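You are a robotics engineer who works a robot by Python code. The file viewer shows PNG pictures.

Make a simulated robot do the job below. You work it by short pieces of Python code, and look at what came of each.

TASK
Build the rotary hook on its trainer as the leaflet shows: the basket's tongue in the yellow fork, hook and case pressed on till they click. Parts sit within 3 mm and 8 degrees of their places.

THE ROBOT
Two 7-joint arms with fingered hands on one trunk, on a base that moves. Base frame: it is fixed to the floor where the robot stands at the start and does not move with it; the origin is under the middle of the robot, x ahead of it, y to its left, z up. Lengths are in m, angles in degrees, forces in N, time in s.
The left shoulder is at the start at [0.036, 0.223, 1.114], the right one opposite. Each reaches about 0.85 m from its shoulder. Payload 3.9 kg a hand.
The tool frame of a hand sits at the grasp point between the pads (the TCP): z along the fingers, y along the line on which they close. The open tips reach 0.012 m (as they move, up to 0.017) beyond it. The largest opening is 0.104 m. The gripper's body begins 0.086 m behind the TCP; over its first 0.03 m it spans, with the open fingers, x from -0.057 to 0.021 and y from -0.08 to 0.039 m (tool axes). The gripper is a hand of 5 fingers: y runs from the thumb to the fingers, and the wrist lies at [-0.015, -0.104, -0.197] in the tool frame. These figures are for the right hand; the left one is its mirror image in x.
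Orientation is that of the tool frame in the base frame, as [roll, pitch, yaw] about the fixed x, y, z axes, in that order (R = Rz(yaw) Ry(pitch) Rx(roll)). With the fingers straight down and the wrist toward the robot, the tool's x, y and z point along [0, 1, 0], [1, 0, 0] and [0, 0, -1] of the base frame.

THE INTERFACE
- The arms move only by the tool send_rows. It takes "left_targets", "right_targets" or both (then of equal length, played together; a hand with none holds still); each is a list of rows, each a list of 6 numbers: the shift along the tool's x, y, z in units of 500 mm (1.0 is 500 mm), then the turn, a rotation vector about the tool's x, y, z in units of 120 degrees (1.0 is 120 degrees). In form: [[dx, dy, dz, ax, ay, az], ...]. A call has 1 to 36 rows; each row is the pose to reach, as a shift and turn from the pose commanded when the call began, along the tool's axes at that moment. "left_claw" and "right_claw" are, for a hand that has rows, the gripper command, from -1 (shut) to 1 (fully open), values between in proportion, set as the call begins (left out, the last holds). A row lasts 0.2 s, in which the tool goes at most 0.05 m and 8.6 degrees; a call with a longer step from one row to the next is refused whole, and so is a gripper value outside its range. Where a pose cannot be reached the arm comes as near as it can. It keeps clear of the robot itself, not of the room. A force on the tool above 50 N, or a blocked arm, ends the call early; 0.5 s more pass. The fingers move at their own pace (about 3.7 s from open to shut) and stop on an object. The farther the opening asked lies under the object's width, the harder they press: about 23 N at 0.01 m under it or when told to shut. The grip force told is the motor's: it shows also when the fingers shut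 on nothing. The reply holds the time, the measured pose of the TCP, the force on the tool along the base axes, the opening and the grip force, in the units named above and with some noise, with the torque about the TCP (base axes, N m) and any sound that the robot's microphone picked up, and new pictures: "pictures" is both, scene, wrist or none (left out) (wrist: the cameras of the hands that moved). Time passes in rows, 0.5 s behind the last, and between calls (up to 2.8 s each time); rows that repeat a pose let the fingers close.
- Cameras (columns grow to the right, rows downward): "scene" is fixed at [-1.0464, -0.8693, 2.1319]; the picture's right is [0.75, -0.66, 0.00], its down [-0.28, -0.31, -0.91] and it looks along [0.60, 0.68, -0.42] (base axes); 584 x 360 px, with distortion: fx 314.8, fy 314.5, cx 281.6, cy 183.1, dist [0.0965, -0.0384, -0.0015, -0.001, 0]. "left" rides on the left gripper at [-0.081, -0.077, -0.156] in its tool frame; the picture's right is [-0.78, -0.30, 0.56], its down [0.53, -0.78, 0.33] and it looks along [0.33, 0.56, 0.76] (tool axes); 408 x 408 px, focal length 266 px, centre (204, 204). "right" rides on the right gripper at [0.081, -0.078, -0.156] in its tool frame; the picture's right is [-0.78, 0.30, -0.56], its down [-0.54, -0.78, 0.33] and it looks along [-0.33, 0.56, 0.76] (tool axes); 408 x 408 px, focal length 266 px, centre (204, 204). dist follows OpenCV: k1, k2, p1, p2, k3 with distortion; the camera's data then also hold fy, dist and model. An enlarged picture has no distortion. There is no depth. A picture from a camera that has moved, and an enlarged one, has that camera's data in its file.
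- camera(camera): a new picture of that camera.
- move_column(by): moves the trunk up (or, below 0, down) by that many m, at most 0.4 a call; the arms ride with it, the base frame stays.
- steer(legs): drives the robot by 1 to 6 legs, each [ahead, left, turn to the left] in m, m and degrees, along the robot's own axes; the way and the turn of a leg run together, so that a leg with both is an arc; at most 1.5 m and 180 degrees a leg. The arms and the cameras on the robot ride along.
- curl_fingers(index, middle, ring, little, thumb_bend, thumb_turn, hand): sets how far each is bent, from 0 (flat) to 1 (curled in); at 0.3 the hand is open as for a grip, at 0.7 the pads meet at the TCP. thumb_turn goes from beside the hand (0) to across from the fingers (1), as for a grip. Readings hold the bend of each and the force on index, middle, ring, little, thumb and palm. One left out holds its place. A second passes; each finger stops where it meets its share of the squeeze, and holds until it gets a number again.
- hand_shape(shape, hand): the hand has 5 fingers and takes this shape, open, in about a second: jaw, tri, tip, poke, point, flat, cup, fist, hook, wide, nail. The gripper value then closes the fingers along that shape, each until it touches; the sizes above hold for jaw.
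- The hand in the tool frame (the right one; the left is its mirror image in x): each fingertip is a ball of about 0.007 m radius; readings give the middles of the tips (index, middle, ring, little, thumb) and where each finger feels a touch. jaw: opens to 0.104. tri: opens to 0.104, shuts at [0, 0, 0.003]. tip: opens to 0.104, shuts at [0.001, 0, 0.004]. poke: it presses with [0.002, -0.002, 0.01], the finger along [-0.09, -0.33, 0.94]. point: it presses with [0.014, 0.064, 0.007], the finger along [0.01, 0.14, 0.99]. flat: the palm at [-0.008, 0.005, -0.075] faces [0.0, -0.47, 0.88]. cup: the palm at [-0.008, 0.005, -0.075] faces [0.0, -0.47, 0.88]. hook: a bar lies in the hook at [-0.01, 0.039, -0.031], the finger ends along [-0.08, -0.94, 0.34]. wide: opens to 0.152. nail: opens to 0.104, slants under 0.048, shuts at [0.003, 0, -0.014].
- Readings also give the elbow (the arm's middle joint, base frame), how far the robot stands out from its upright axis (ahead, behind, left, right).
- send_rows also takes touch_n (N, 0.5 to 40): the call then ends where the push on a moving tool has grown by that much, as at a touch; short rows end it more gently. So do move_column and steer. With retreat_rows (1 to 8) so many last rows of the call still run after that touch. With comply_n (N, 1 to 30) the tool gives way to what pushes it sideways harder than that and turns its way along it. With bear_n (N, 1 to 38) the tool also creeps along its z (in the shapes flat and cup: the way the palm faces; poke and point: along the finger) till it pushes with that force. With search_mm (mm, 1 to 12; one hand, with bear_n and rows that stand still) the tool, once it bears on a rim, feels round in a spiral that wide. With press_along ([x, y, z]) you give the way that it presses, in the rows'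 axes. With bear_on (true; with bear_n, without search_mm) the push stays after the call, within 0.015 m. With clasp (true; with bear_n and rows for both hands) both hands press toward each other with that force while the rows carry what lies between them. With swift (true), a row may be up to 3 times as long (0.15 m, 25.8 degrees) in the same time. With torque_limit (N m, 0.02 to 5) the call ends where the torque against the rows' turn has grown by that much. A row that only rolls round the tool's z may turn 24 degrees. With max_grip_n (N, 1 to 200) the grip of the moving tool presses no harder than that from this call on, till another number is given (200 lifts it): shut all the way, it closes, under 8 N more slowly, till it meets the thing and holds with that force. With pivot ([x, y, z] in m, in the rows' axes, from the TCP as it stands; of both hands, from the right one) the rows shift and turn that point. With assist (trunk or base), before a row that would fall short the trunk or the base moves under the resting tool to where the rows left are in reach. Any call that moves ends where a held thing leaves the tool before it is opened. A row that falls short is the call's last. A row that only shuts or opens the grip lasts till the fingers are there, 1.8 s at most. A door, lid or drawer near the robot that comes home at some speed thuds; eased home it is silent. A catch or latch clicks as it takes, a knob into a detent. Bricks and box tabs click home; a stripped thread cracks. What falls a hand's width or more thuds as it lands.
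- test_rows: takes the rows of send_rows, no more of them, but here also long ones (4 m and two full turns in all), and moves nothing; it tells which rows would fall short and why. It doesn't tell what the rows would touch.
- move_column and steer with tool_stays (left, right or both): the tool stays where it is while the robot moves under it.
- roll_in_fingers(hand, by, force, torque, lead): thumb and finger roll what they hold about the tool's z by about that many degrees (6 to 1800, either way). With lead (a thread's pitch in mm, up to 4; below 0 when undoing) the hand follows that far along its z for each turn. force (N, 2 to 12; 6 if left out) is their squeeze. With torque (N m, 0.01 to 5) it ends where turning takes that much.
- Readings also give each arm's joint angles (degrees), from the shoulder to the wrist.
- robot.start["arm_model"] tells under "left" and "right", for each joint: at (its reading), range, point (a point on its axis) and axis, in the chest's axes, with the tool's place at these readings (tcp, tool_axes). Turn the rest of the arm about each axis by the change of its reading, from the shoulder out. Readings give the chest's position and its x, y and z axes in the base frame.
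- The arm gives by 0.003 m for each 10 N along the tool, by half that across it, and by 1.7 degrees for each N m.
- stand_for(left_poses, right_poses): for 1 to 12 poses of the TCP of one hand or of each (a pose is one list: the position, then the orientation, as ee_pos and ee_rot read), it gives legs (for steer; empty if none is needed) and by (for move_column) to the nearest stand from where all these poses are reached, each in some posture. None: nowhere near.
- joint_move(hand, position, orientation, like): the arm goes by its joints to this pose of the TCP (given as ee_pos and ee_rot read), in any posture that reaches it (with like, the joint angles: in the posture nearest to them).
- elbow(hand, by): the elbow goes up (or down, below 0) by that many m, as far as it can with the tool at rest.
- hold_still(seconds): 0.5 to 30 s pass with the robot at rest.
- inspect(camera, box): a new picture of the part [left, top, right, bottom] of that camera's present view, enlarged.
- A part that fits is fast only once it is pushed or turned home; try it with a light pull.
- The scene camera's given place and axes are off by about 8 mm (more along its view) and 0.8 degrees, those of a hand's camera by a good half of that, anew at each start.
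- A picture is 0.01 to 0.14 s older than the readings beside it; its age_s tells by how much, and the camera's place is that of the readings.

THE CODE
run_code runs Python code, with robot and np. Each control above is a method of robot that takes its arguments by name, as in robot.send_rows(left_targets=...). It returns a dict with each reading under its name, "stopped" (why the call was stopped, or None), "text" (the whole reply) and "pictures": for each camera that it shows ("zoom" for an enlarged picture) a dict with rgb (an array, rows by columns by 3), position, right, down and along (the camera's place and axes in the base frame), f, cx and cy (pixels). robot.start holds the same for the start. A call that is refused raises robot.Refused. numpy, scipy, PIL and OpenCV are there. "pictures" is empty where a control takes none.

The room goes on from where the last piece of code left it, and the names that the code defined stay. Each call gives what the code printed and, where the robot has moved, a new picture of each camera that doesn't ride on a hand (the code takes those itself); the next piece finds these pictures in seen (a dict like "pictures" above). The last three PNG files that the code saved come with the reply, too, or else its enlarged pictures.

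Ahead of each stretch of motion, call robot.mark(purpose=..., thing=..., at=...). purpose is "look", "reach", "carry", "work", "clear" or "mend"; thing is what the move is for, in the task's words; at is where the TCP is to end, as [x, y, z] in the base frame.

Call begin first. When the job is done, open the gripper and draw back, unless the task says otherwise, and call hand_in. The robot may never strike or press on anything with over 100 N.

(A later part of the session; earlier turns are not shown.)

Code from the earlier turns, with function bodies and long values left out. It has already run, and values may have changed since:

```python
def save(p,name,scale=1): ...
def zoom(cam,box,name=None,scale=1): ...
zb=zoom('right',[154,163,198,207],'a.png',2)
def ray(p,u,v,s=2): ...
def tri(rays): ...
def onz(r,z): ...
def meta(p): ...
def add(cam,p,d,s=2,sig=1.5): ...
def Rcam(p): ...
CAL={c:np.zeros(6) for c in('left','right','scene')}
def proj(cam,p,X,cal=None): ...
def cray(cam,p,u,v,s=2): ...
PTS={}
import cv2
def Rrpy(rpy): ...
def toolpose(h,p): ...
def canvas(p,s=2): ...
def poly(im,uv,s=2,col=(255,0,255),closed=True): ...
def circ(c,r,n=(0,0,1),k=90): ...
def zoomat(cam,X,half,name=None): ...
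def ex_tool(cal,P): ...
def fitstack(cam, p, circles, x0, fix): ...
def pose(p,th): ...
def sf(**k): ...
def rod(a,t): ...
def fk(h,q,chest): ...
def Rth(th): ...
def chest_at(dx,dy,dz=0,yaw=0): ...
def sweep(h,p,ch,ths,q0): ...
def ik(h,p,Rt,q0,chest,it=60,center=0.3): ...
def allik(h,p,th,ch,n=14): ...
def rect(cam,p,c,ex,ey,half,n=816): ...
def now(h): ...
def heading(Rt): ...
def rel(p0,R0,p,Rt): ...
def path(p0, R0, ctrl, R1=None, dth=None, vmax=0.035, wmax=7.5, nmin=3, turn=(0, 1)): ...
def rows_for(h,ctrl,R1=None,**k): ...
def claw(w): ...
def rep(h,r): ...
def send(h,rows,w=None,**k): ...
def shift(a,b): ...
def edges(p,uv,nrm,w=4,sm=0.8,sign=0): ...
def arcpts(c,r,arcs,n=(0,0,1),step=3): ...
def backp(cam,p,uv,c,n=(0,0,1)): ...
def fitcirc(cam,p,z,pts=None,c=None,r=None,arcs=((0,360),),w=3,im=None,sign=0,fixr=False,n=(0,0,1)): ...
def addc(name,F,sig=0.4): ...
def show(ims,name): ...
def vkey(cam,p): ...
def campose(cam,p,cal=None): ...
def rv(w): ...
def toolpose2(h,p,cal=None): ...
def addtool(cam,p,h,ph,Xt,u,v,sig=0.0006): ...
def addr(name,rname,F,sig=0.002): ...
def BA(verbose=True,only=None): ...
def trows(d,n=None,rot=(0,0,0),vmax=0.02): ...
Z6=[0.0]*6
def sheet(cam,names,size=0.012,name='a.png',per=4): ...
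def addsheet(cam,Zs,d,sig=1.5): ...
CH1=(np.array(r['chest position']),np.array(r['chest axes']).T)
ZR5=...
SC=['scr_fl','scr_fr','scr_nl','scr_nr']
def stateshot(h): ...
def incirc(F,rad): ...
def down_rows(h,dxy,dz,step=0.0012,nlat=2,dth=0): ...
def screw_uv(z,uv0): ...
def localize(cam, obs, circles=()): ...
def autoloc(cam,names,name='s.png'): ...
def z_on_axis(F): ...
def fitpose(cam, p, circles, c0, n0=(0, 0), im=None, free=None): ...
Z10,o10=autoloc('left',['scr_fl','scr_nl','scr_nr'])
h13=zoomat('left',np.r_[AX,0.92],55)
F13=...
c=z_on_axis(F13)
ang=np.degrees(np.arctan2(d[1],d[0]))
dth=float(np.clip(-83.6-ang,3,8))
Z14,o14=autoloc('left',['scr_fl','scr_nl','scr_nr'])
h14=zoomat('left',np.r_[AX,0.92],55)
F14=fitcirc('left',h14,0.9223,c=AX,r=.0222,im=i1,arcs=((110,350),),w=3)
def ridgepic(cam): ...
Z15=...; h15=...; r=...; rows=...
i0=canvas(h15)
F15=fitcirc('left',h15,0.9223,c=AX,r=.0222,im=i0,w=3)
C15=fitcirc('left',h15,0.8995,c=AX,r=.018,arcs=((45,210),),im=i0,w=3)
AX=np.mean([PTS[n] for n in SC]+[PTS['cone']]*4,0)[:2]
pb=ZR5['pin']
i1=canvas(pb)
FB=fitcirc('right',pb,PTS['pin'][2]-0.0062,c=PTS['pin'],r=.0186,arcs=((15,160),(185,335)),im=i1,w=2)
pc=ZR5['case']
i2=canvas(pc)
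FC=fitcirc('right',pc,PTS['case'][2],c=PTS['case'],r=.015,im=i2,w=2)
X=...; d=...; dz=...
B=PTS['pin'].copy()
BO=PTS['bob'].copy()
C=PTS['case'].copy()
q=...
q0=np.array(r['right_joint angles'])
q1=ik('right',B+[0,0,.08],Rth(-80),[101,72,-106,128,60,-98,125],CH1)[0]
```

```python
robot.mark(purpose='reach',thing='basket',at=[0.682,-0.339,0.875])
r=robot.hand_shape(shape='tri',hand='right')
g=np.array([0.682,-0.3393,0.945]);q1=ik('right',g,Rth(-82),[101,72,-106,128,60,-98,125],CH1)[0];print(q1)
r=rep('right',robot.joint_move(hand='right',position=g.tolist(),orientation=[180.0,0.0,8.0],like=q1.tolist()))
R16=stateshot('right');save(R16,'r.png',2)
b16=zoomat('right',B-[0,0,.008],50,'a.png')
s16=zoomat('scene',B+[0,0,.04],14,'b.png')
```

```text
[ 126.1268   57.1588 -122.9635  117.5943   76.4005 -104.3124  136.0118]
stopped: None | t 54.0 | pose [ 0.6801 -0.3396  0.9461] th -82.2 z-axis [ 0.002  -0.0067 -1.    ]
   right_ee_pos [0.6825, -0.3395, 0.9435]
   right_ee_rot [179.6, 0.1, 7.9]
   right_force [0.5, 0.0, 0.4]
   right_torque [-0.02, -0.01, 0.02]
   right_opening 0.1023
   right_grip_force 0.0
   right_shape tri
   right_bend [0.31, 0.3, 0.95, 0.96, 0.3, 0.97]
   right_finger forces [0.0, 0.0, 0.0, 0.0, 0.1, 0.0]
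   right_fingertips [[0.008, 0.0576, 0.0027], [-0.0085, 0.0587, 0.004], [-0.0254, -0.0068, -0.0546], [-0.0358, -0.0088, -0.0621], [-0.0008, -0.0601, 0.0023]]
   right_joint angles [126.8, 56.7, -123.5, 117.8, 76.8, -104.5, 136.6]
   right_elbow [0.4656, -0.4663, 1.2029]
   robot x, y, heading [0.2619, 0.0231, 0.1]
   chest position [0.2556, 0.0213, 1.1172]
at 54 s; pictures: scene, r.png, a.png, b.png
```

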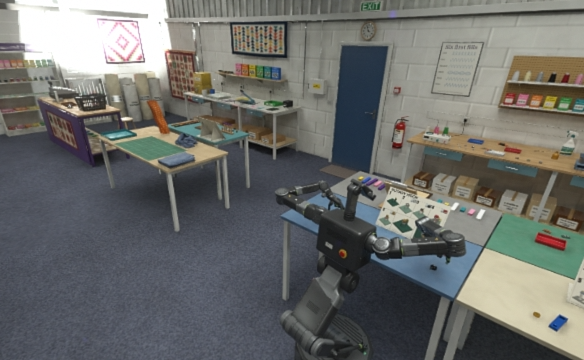

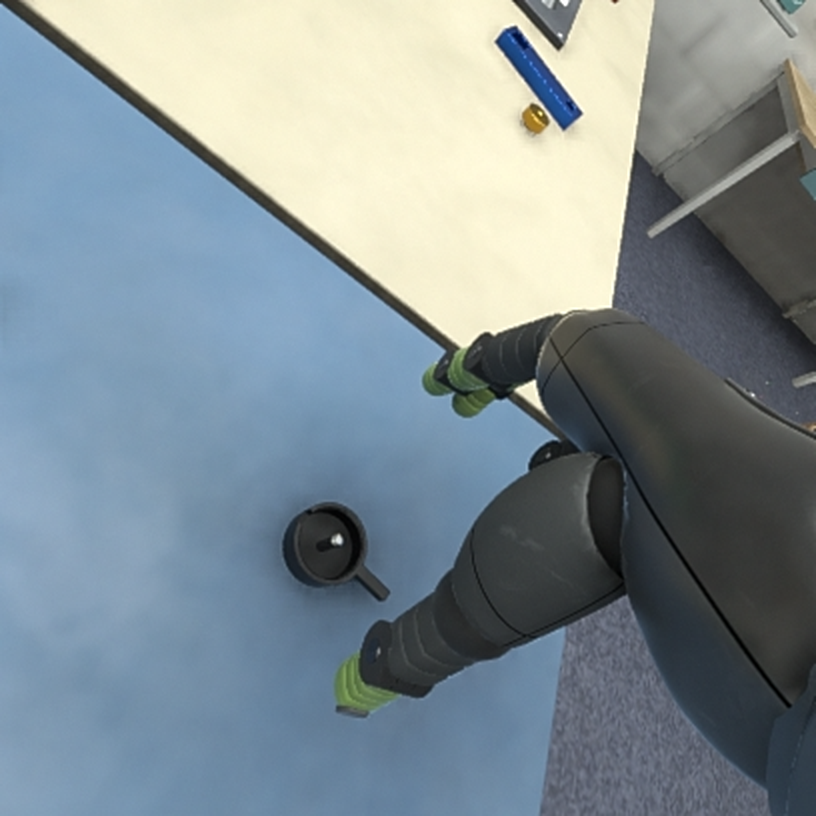

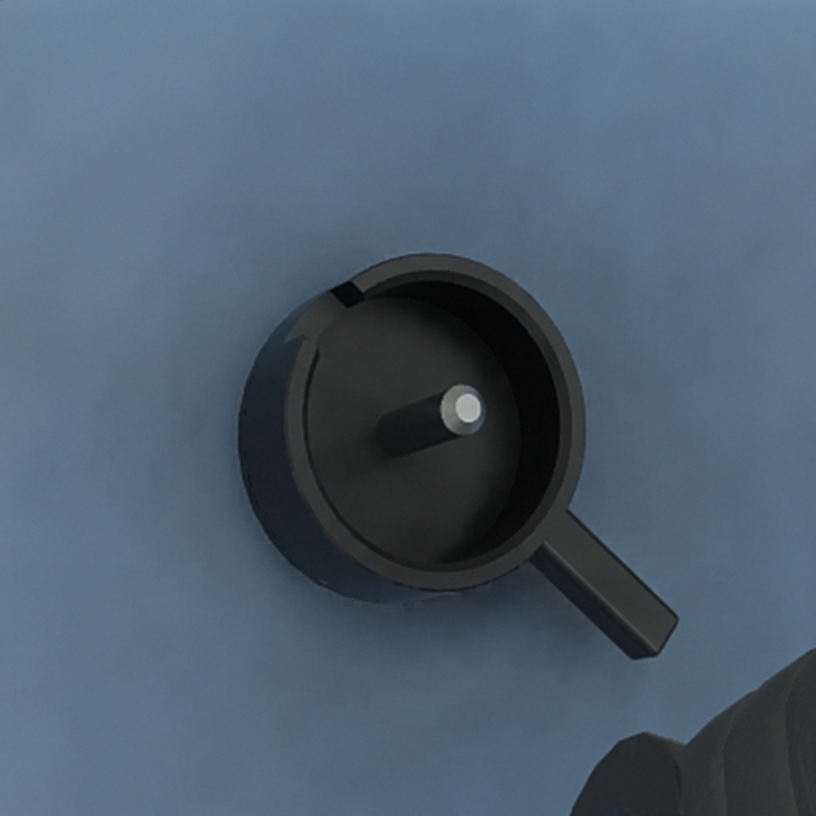

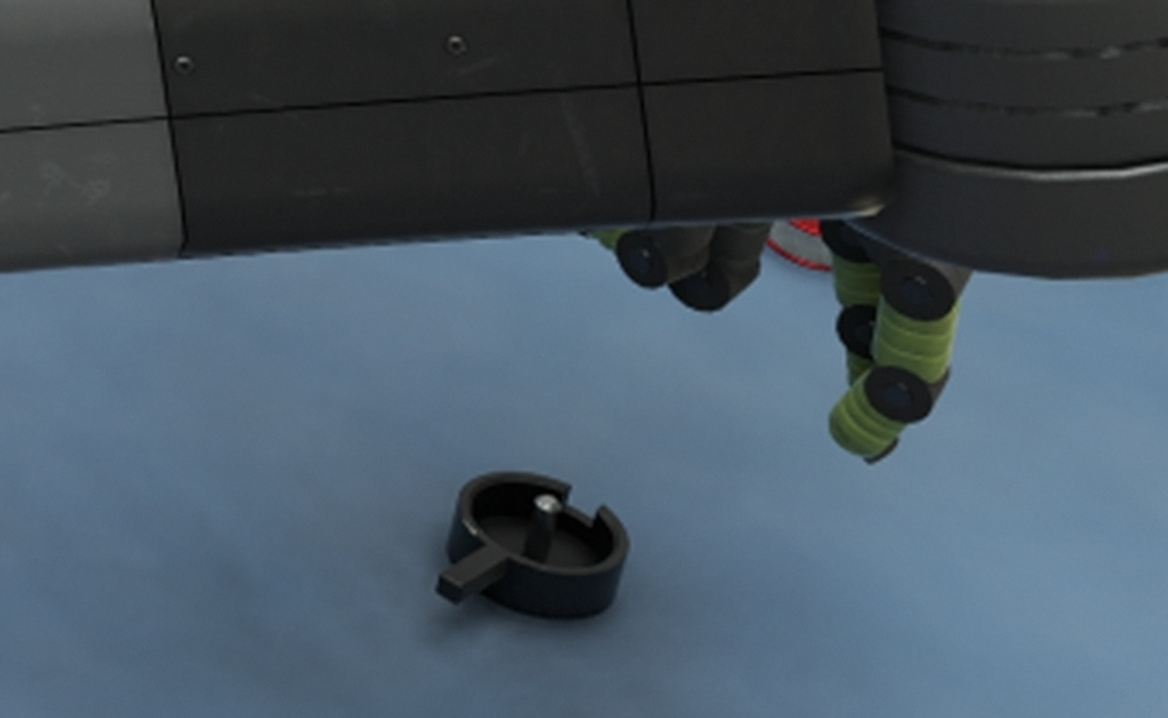

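```python
R16=stateshot('right');print(R16['position'],b16['position'])
i0=canvas(b16);FB1=fitcirc('right',b16,0.8736,pts=[(430,253),(530,298),(586,425),(570,500),(520,564),(440,590),(340,550),(285,420),(298,350)],arcs=((15,160),(185,335)),im=i0,w=1.5)
FB0=fitcirc('right',zb,0.8736,pts=[(322,330),(345,265),(420,231),(470,238),(577,345),(591,410),(570,478),(490,510),(430,498),(350,425)],arcs=((15,160),(185,335)),w=1.5)
for F in(FB,FB0,FB1): addc('bask',F);addr('bask','bask',F,0.004)
add('right',b16,{'pin':(467.5,408),'tongue':(666,635.5)});add('right',zb,{'tongue':(315,578)});add('right',ZR5['pin'],{'tongue':(494.5-408,776-408)},s=1)
add('scene',s16,{'pin':(547,501)},sig=2)
tp=np.array(r['right_fingertips']);addtool('scene',s16,'right',R16,tp[1],859,426,0.0007)
BA(only=['pin','bask','tongue','bob','case'])
t,Rt=toolpose2('right',R16);print('basket top in tool',Rt.T@(PTS['bask']-t),Rt.T@(PTS['pin']-t),t)
d=PTS['tongue']-PTS['bask'];print(np.degrees(np.arctan2(d[1],d[0])))
i1=canvas(s16);f16=zoomat('right',t+Rt@tp[:2].mean(0),30);i2=canvas(f16)
for c in tp[[0,1,4]]@Rt.T+t:
    poly(i1,proj('scene',s16,circ(c,.007,c-campose('scene',s16)[0])));poly(i2,proj('right',f16,circ(c,.007,c-campose('right',f16)[0])))
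show([i0,i1],'a.png');show([i2],'b.png')
```

```text
[ 0.7495 -0.2507  1.1016] [ 0.7495 -0.2507  1.1016]
circle [ 0.6788 -0.3401  0.8736] r 0.01885 med 0.070
circle [ 0.682  -0.3394  0.8736] r 0.01870 med 0.086
left [-1.2  4.4  3.2] [0.15 0.11 0.03] sd [0.4 0.4 0.8]
right [-4.4 -0.3 -4.6] [ 0.6  -0.07  0.5 ] sd [0.7 0.7 0.9]
scene [5.6 2.1 3.6] [-0.12  0.54 -0.55] sd [3.7 3.8 3.3]
('left', array([ 0.4152, -0.0045,  1.2917])) [ 0.1  0.1 -0.2] [-0.02  0.03 -0.07] sd [0.5 0.6 0.5]
('right', array([ 0.3255, -0.2185,  1.3452])) [0.8 0.4 0. ] [ 0.02 -0.06  0.04] sd [0.7 0.7 0.7]
('left', array([ 0.444 , -0.106 ,  1.0881])) [-1.   0.5  1.1] [0.01 0.03 0.04] sd [0.4 0.5 0.5]
('left', array([ 0.444 , -0.1025,  1.0367])) [-0.4  0.3 -1.2] [0.01 0.   0.01] sd [0.5 0.5 0.5]
('left', array([0.5238, 0.1545, 1.14  ])) [ 0.7 -0.6 -1. ] [0.06 0.05 0.12] sd [0.4 0.4 0.4]
('left', array([0.5242, 0.1546, 1.1387])) [-0.4 -0.3  0.6] [-0.12 -0.05 -0.01] sd [0.4 0.4 0.4]
('right', array([ 0.5864, -0.1977,  1.3448])) [-0.9 -0.4  0.7] [-0.02  0.02 -0.04] sd [0.7 0.6 0.6]
('left', array([0.5857, 0.2084, 1.0948])) [ 0.2 -0.1  0.2] [-0.03 -0.03 -0.04] sd [0.4 0.4 0.4]
('left', array([0.4788, 0.3673, 1.1332])) [-0.2 -0.2  0.1] [ 0.  0. -0.] sd [0.6 0.6 0.6]
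('left', array([0.5873, 0.2106, 1.0798])) [-0.4 -0.   0.5] [-0.    0.   -0.03] sd [0.4 0.4 0.4]
('left', array([0.574 , 0.1988, 1.078 ])) [0.8 0.3 0.2] [-0.   -0.02  0.01] sd [0.4 0.4 0.4]
('right', array([ 0.7495, -0.2507,  1.1016])) [ 0.6 -0.1 -1.3] [ 0.02 -0.04  0.  ] sd [0.7 0.6 0.7]
bask [ 0.6811 -0.3387  0.8749] [0.6 0.6 0.8]
bob [ 0.8607 -0.3275  0.8717] [0.8 0.7 0.8]
case [ 0.9259 -0.3531  0.8801] [1.  0.8 0.9]
pin [ 0.6811 -0.3387  0.8812] [0.6 0.6 0.7]
tongue [ 0.6441 -0.3336  0.8745] [0.6 0.6 0.8]
{'hook_c': np.float64(20.07), 'hook_o': np.float64(22.18), 'bask': np.float64(18.67)}
rms 0.36 cost 39.1 tool res [-0.4  0.8 -0.5  0.5  0.8  0.5  0.5  0.4  0.6  0.2 -0.6  0.6  1.  -0.9 -0.4 -1.   0.2 -0.3  0.6 -0.2 -0.3 -0.2  0.5 -0.3 -0.3  0.4  0.1  0.3  0.6
 -0.7]
basket top in tool [ 0.0002 -0.0013  0.0697] [ 0.0002 -0.0013  0.0635] [ 0.6809 -0.3396  0.9446]
172.19978563420437
at 54 s; pictures: a.png, b.png
```

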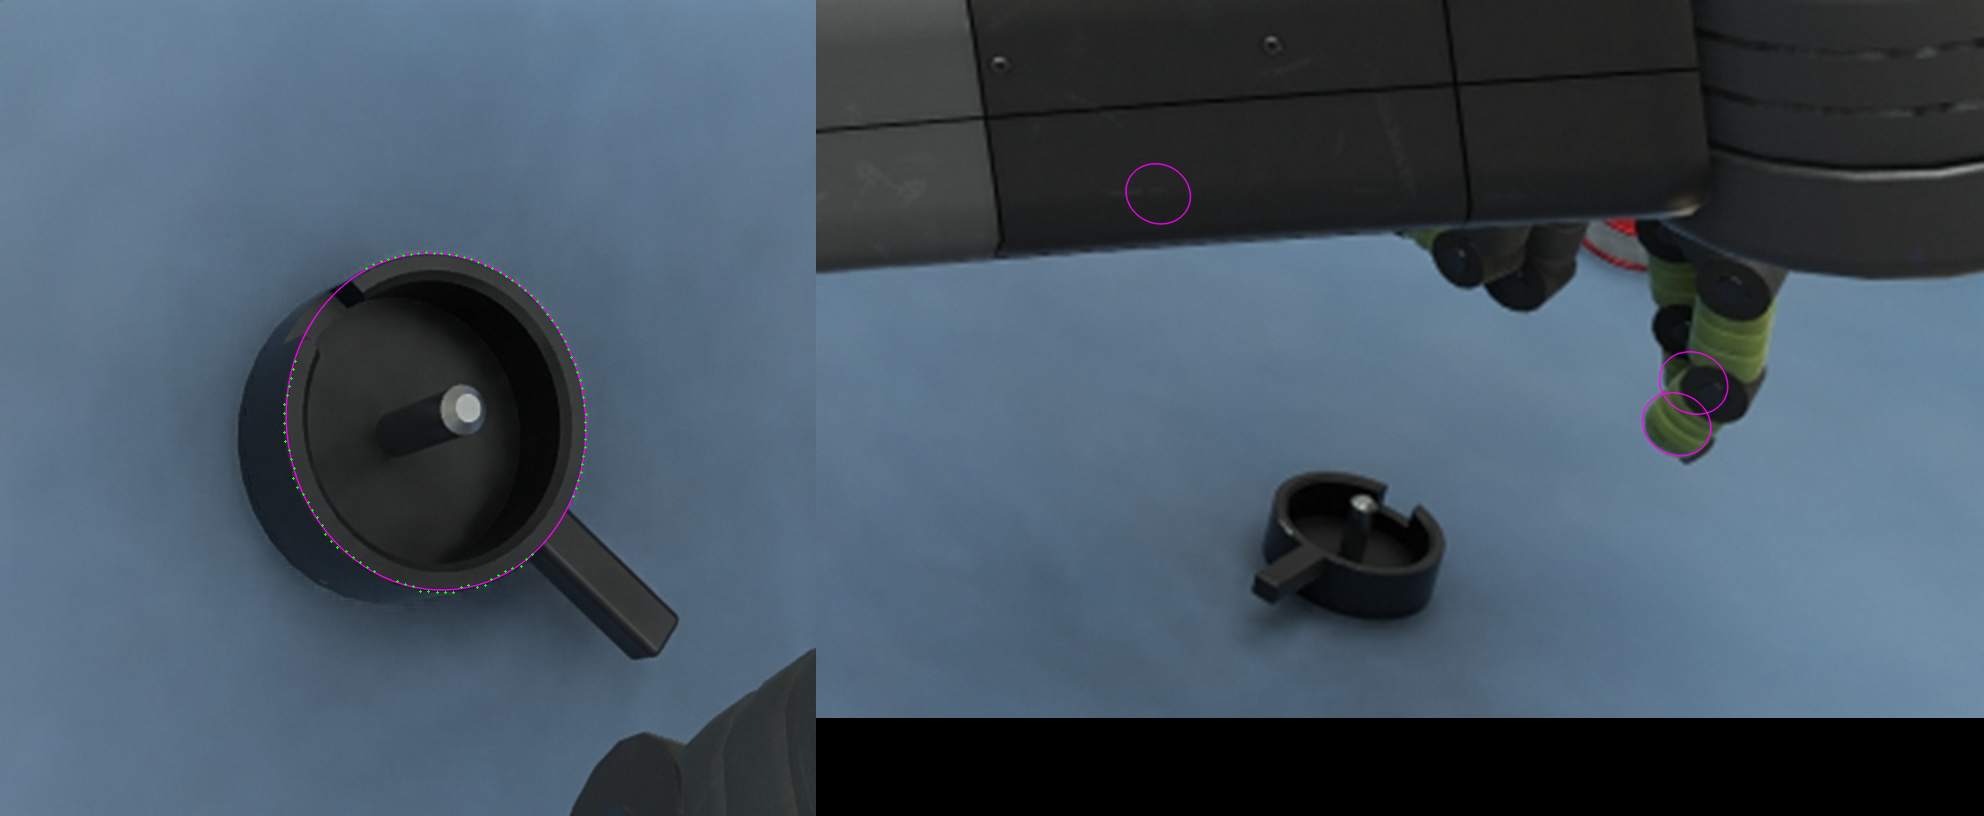

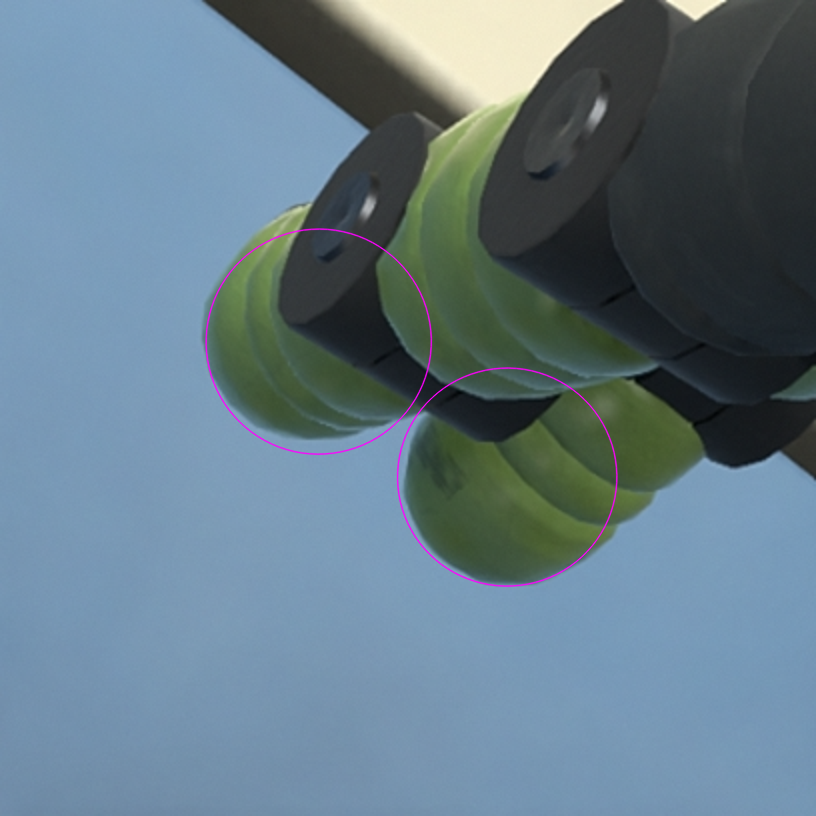

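```python
t,Rt=toolpose2('right',R16);Rg=Rth(-82.2);g=PTS['bask']-Rg@[0,-0.0006,0.001]
rows=[rel(t,Rt,*w) for w in path(t,Rt,[g+[0,0,0.04],g],Rg,vmax=0.014)]
r=send('right',rows,w=0.054)
R17=stateshot('right');b17=zoomat('right',PTS['bask'],65);s17=zoomat('scene',B,9)
tp=np.array(r['right_fingertips']);t,Rt=toolpose2('right',R17)
i0=canvas(b17);i1=canvas(s17)
for c in tp[[0,1,4]]@Rt.T+t:
    poly(i1,proj('scene',s17,circ(c,.007,c-campose('scene',s17)[0])));poly(i0,proj('right',b17,circ(c,.007,c-campose('right',b17)[0])))
poly(i0,proj('right',b17,circ(PTS['bask'],.0187)))
show([i0,i1],'a.png')
```

```text
stopped: None | t 56.1 | pose [ 0.6808 -0.3377  0.8762] th -82.1 z-axis [-0.0003  0.0042 -1.    ]
   right_ee_pos [0.6824, -0.3376, 0.8756]
   right_ee_rot [-179.6, 0.0, 8.0]
   right_force [-0.1, 0.3, -0.1]
   right_torque [-0.01, -0.02, -0.01]
   right_opening 0.0542
   right_grip_force 0.2
   right_shape tri
   right_bend [0.49, 0.49, 0.95, 0.96, 0.49, 1.0]
   right_finger forces [0.1, 0.1, 0.0, 0.1, 0.0, 0.0]
   right_fingertips [[0.0094, 0.0343, 0.0045], [-0.0095, 0.0344, 0.0033], [-0.0254, -0.0068, -0.0546], [-0.0358, -0.0088, -0.0621], [-0.0004, -0.0349, 0.003]]
   right_joint angles [120.2, 55.4, -128.2, 117.7, 71.3, -97.0, 141.8]
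   right_elbow [0.4787, -0.4646, 1.1867]
   right joints allow a turn about the tool's z of [50.0, -290.0]
   robot x, y, heading [0.2619, 0.0231, 0.1]
   chest position [0.2554, 0.0211, 1.1139]
at 56 s; pictures: scene, a.png
```

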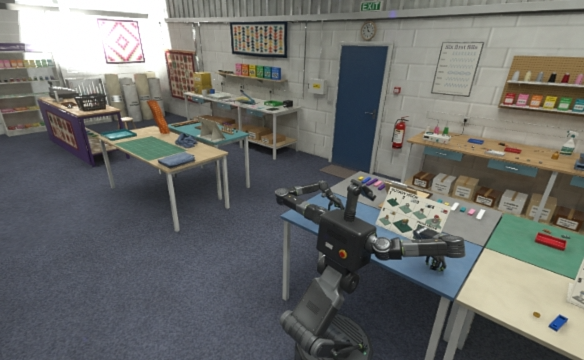

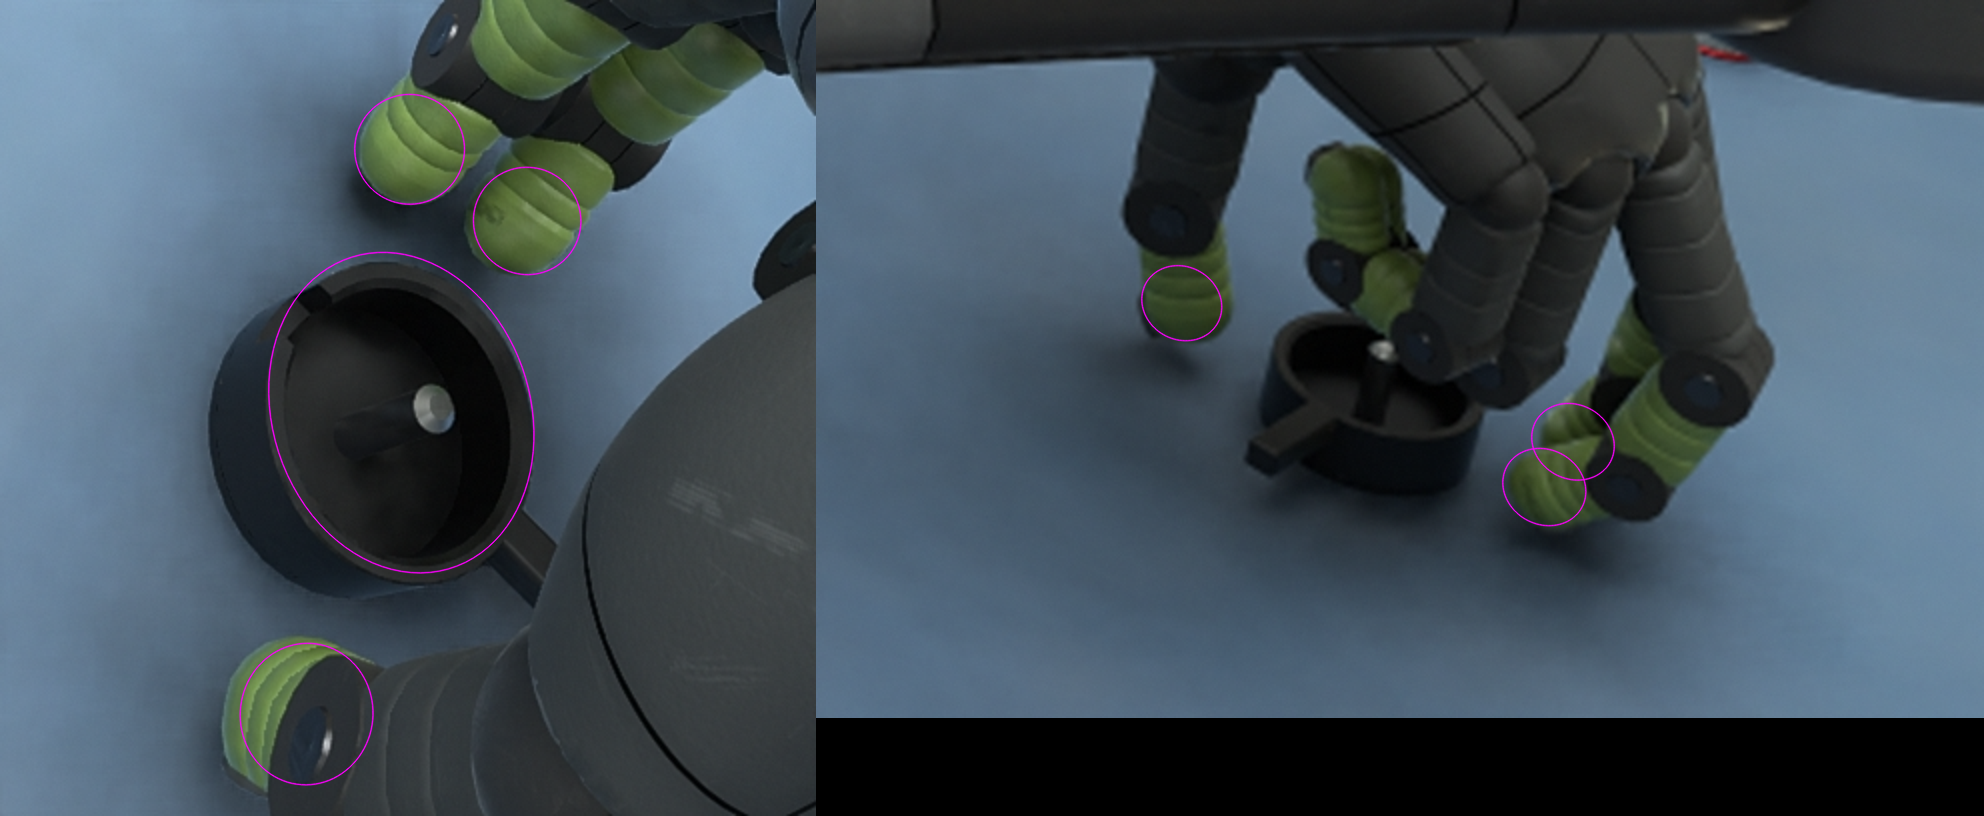

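```python
i0=canvas(b17);FB2=fitcirc('right',b17,PTS['bask'][2],pts=[(385,262),(470,300),(533,440),(520,510),(480,562),(420,583),(320,535),(271,400)],arcs=((15,160),(195,335)),im=i0,w=2)
addc('bask',FB2);addr('bask','bask',FB2,0.006);add('right',b17,{'pin':(440,407)})
addtool('scene',s17,'right',R17,tp[1],1545-816,490,0.0007);addtool('scene',s17,'right',R17,tp[4],1186-816,304,0.001)
addtool('right',b17,'right',R17,tp[0],413,148,0.0006);addtool('right',b17,'right',R17,tp[1],519,222,0.0006)
BA(False);t,Rt=toolpose2('right',R17);bt=Rt.T@(PTS['bask']-t);print('basket top in tool',bt,CAL['right'])
corr=bt-[0,-0.0006,0.0008];corr=np.where(np.abs(corr)>0.0006,corr,0);print(corr)
row=[*(corr/0.5).tolist(),0,0,0]
r=send('right',[row]*8,w=0.0,max_grip_n=8)
R18=stateshot('right');b18=zoomat('right',PTS['bask'],65);s18=zoomat('scene',B,9)
show([canvas(b18),canvas(s18)],'a.png')
```

```text
circle [ 0.6806 -0.3375  0.8749] r 0.01881 med 0.059
basket top in tool [-0.0001  0.      0.0011] [-0.0042 -0.0006 -0.0042  0.0101 -0.0016  0.0088]
[0.     0.0006 0.    ]
stopped: None | t 59.0 | pose [ 0.6808 -0.3377  0.8764] th -82.1 z-axis [-0.0002  0.0041 -1.    ]
   right_ee_pos [0.6825, -0.3376, 0.8758]
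   right_ee_rot [-179.6, 0.0, 8.0]
   right_force [0.1, -0.6, 0.1]
   right_mean force [-0.03, 0.14, -0.23]
   right_torque [-0.03, -0.02, -0.04]
   right_opening 0.0304
   right_grip_force 5.4
   right_shape tri
   right_bend [0.59, 0.59, 1.0, 1.0, 0.57, 1.0]
   right_finger forces [2.3, 2.8, 0.1, 0.0, 4.9, 0.0]
   right_fingertips [[0.009, 0.0213, 0.0037], [-0.0089, 0.0221, 0.0042], [-0.0249, -0.0051, -0.0645], [-0.0361, -0.0045, -0.0698], [0.0004, -0.025, 0.0037]]
   right_touch [[0.0073, 0.0158, 0.0033], [-0.0069, 0.0172, 0.004], None, None, [-0.0005, -0.0192, 0.0026]]
   right_joint angles [120.2, 55.4, -128.2, 117.7, 71.4, -97.0, 141.8]
   right_elbow [0.4787, -0.4646, 1.1867]
   right joints allow a turn about the tool's z of [50.0, -290.0]
   robot x, y, heading [0.2619, 0.0231, 0.1]
   chest position [0.2554, 0.0211, 1.1139]
at 59 s; pictures: scene, a.png
```

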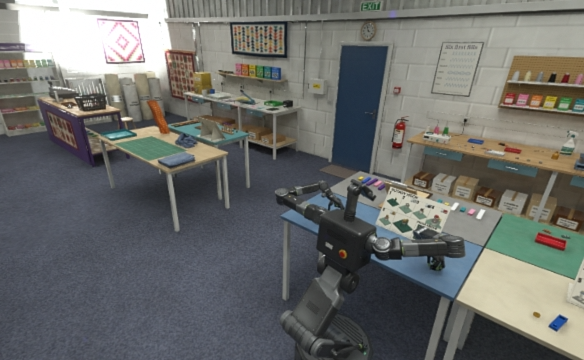

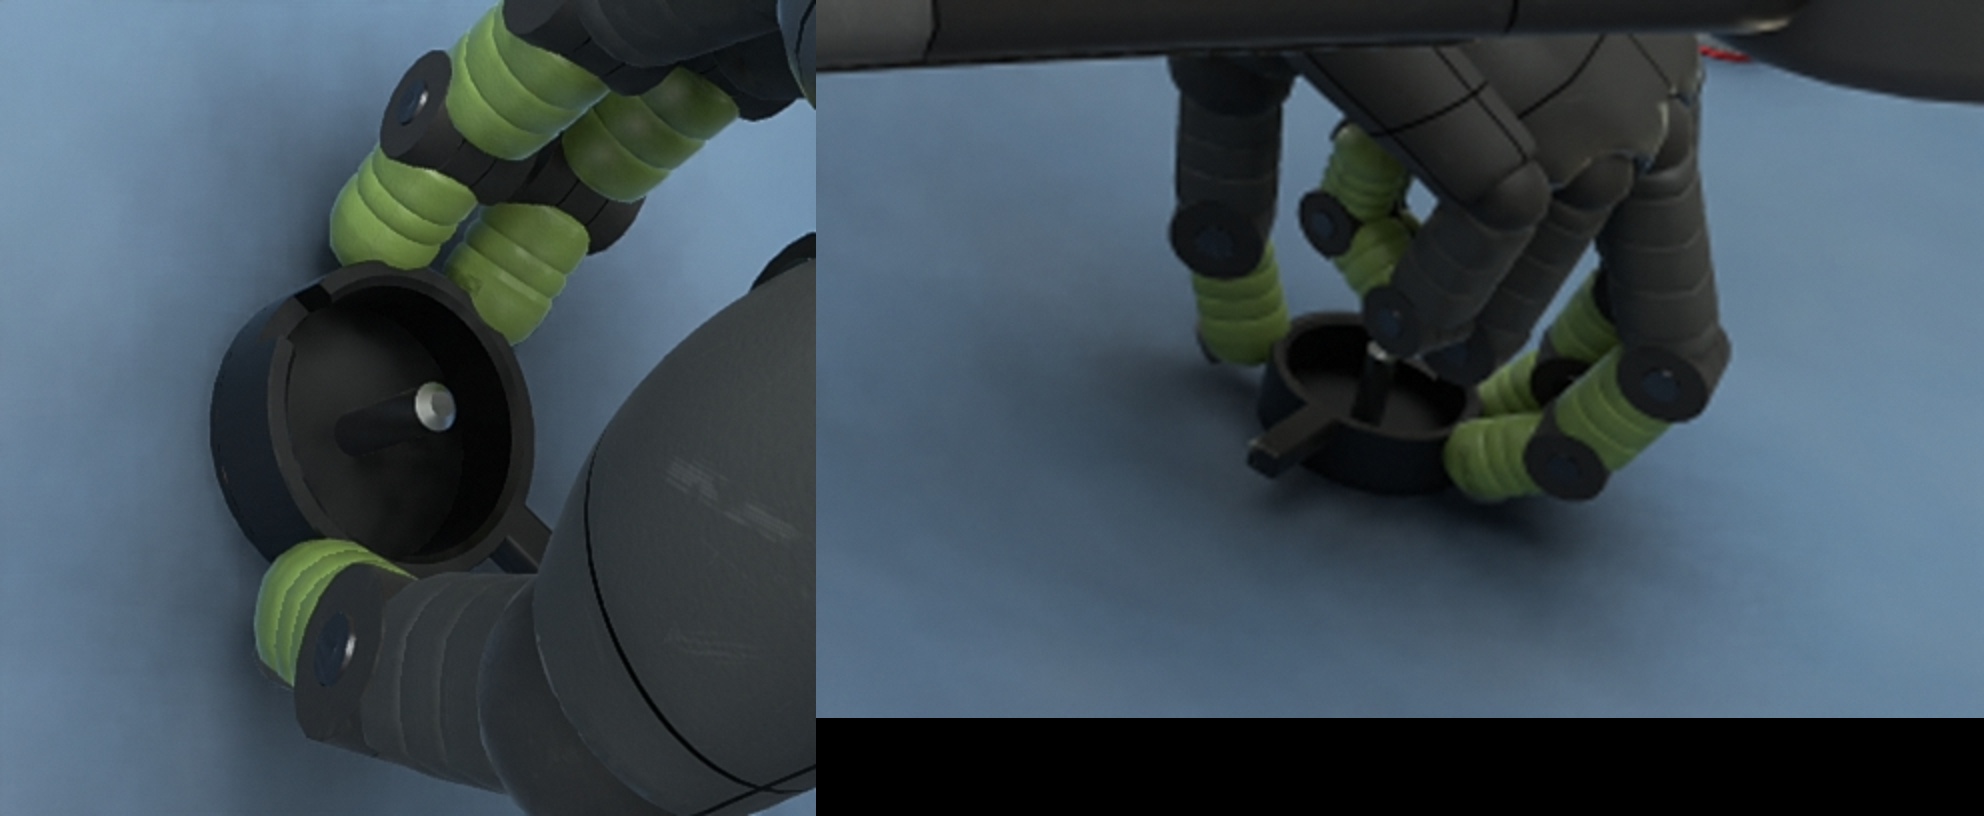

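```python
robot.mark(purpose='carry',thing='basket',at=[0.660,0.127,0.933])
p0,R0=now('right');Rg=Rth(111.5);g=np.r_[AX,0.952]
rows=rows_for('right',[p0+[0,0,0.13],[0.74,-0.25,1.02],[0.74,0.05,1.0],g+[0,0,0.05],g],Rg,dth=111.5-heading(R0),wmax=8.2,turn=(0.06,0.93))
print(len(rows));tr=robot.test_rows(right_targets=rows);print(tr['text'])
```

```text
28
right hand would fall short: row 25, 26, 27, 28 (row 25: the arm would meet the robot's body; short by 0.008 m and 156.0 degrees; another posture of the arm reaches the last pose; with assist the robot looks for a place from which the rows are in reach)
right fingertips at the last pose, as now bent (base frame): [[0.645, 0.141, 0.949], [0.662, 0.149, 0.949], [0.687, 0.129, 1.018], [0.697, 0.133, 1.023], [0.671, 0.102, 0.95]]
at 59 s; pictures: scene
```

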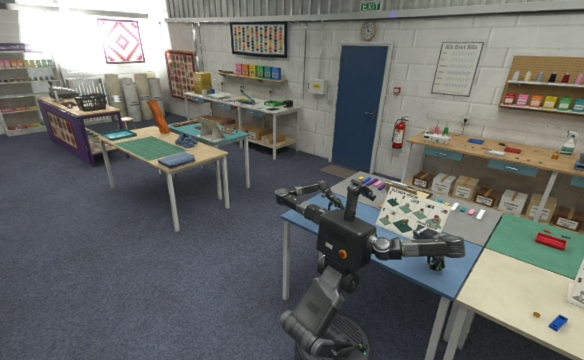

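```python
def unwrap(rows):
    out=[];prev=np.zeros(3)
    for row in rows:
        w=np.array(row[3:])*120;a=np.linalg.norm(w)
        if a>1e-6:
            alt=w-360*w/a
            if np.linalg.norm(alt-prev)<np.linalg.norm(w-prev): w=alt
        prev=w;out.append(list(row[:3])+(w/120).tolist())
    return out
def rows_for(h,ctrl,R1=None,**k):
    p0,R0=now(h);return unwrap([rel(p0,R0,*w) for w in path(p0,R0,ctrl,R1,**k)])
rows=unwrap(rows);tr=robot.test_rows(right_targets=rows);print(tr['text'])
if tr['text'].startswith('every row'):
    r=send('right',rows)
    R19=stateshot('right');L19=stateshot('left');show([canvas(R19),canvas(L19)],'r.png')
    t,Rt=now('right');b19=zoomat('right',t-[0,0,0.012],65);l19=zoomat('left',np.r_[AX+[.008,0],0.935],42)
    show([canvas(b19),canvas(l19)],'a.png')
    Z19=sheet('right',SC,name='s.png')
```

```text
every row is in reach
right fingertips at the last pose, as now bent (base frame): [[0.645, 0.141, 0.949], [0.662, 0.149, 0.949], [0.687, 0.129, 1.018], [0.697, 0.133, 1.023], [0.671, 0.102, 0.95]]
stopped: None | t 65.9 | pose [0.6607 0.1253 0.9549] th 111.7 z-axis [-0.0028  0.0019 -1.    ]
   right_ee_pos [0.6622, 0.1243, 0.9532]
   right_ee_rot [179.9, 0.0, -158.5]
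   right_force [0.4, 0.0, -1.0]
   right_torque [0.01, -0.02, -0.01]
   right_opening 0.0304
   right_grip_force 5.3
   right_shape tri
   right_bend [0.59, 0.59, 1.0, 1.0, 0.57, 1.0]
   right_finger forces [2.4, 2.8, 0.0, 0.0, 4.9, 0.1]
   right_fingertips [[0.009, 0.0213, 0.0037], [-0.0089, 0.0221, 0.0042], [-0.0252, -0.0045, -0.0643], [-0.0361, -0.0045, -0.0698], [0.0004, -0.025, 0.0037]]
   right_touch [[0.0072, 0.0158, 0.0036], [-0.0071, 0.0174, 0.0043], None, None, [-0.0008, -0.0181, 0.003]]
   right_joint angles [99.6, 12.9, -89.1, 88.0, 117.9, -62.8, -41.8]
   right_elbow [0.6174, -0.2577, 1.1383]
   right joints allow a turn about the tool's z of [170.0, -100.0]
   robot x, y, heading [0.2619, 0.0231, 0.1]
   chest position [0.256, 0.0218, 1.1171]
at 66 s; pictures: scene, r.png, a.png, s.png
```

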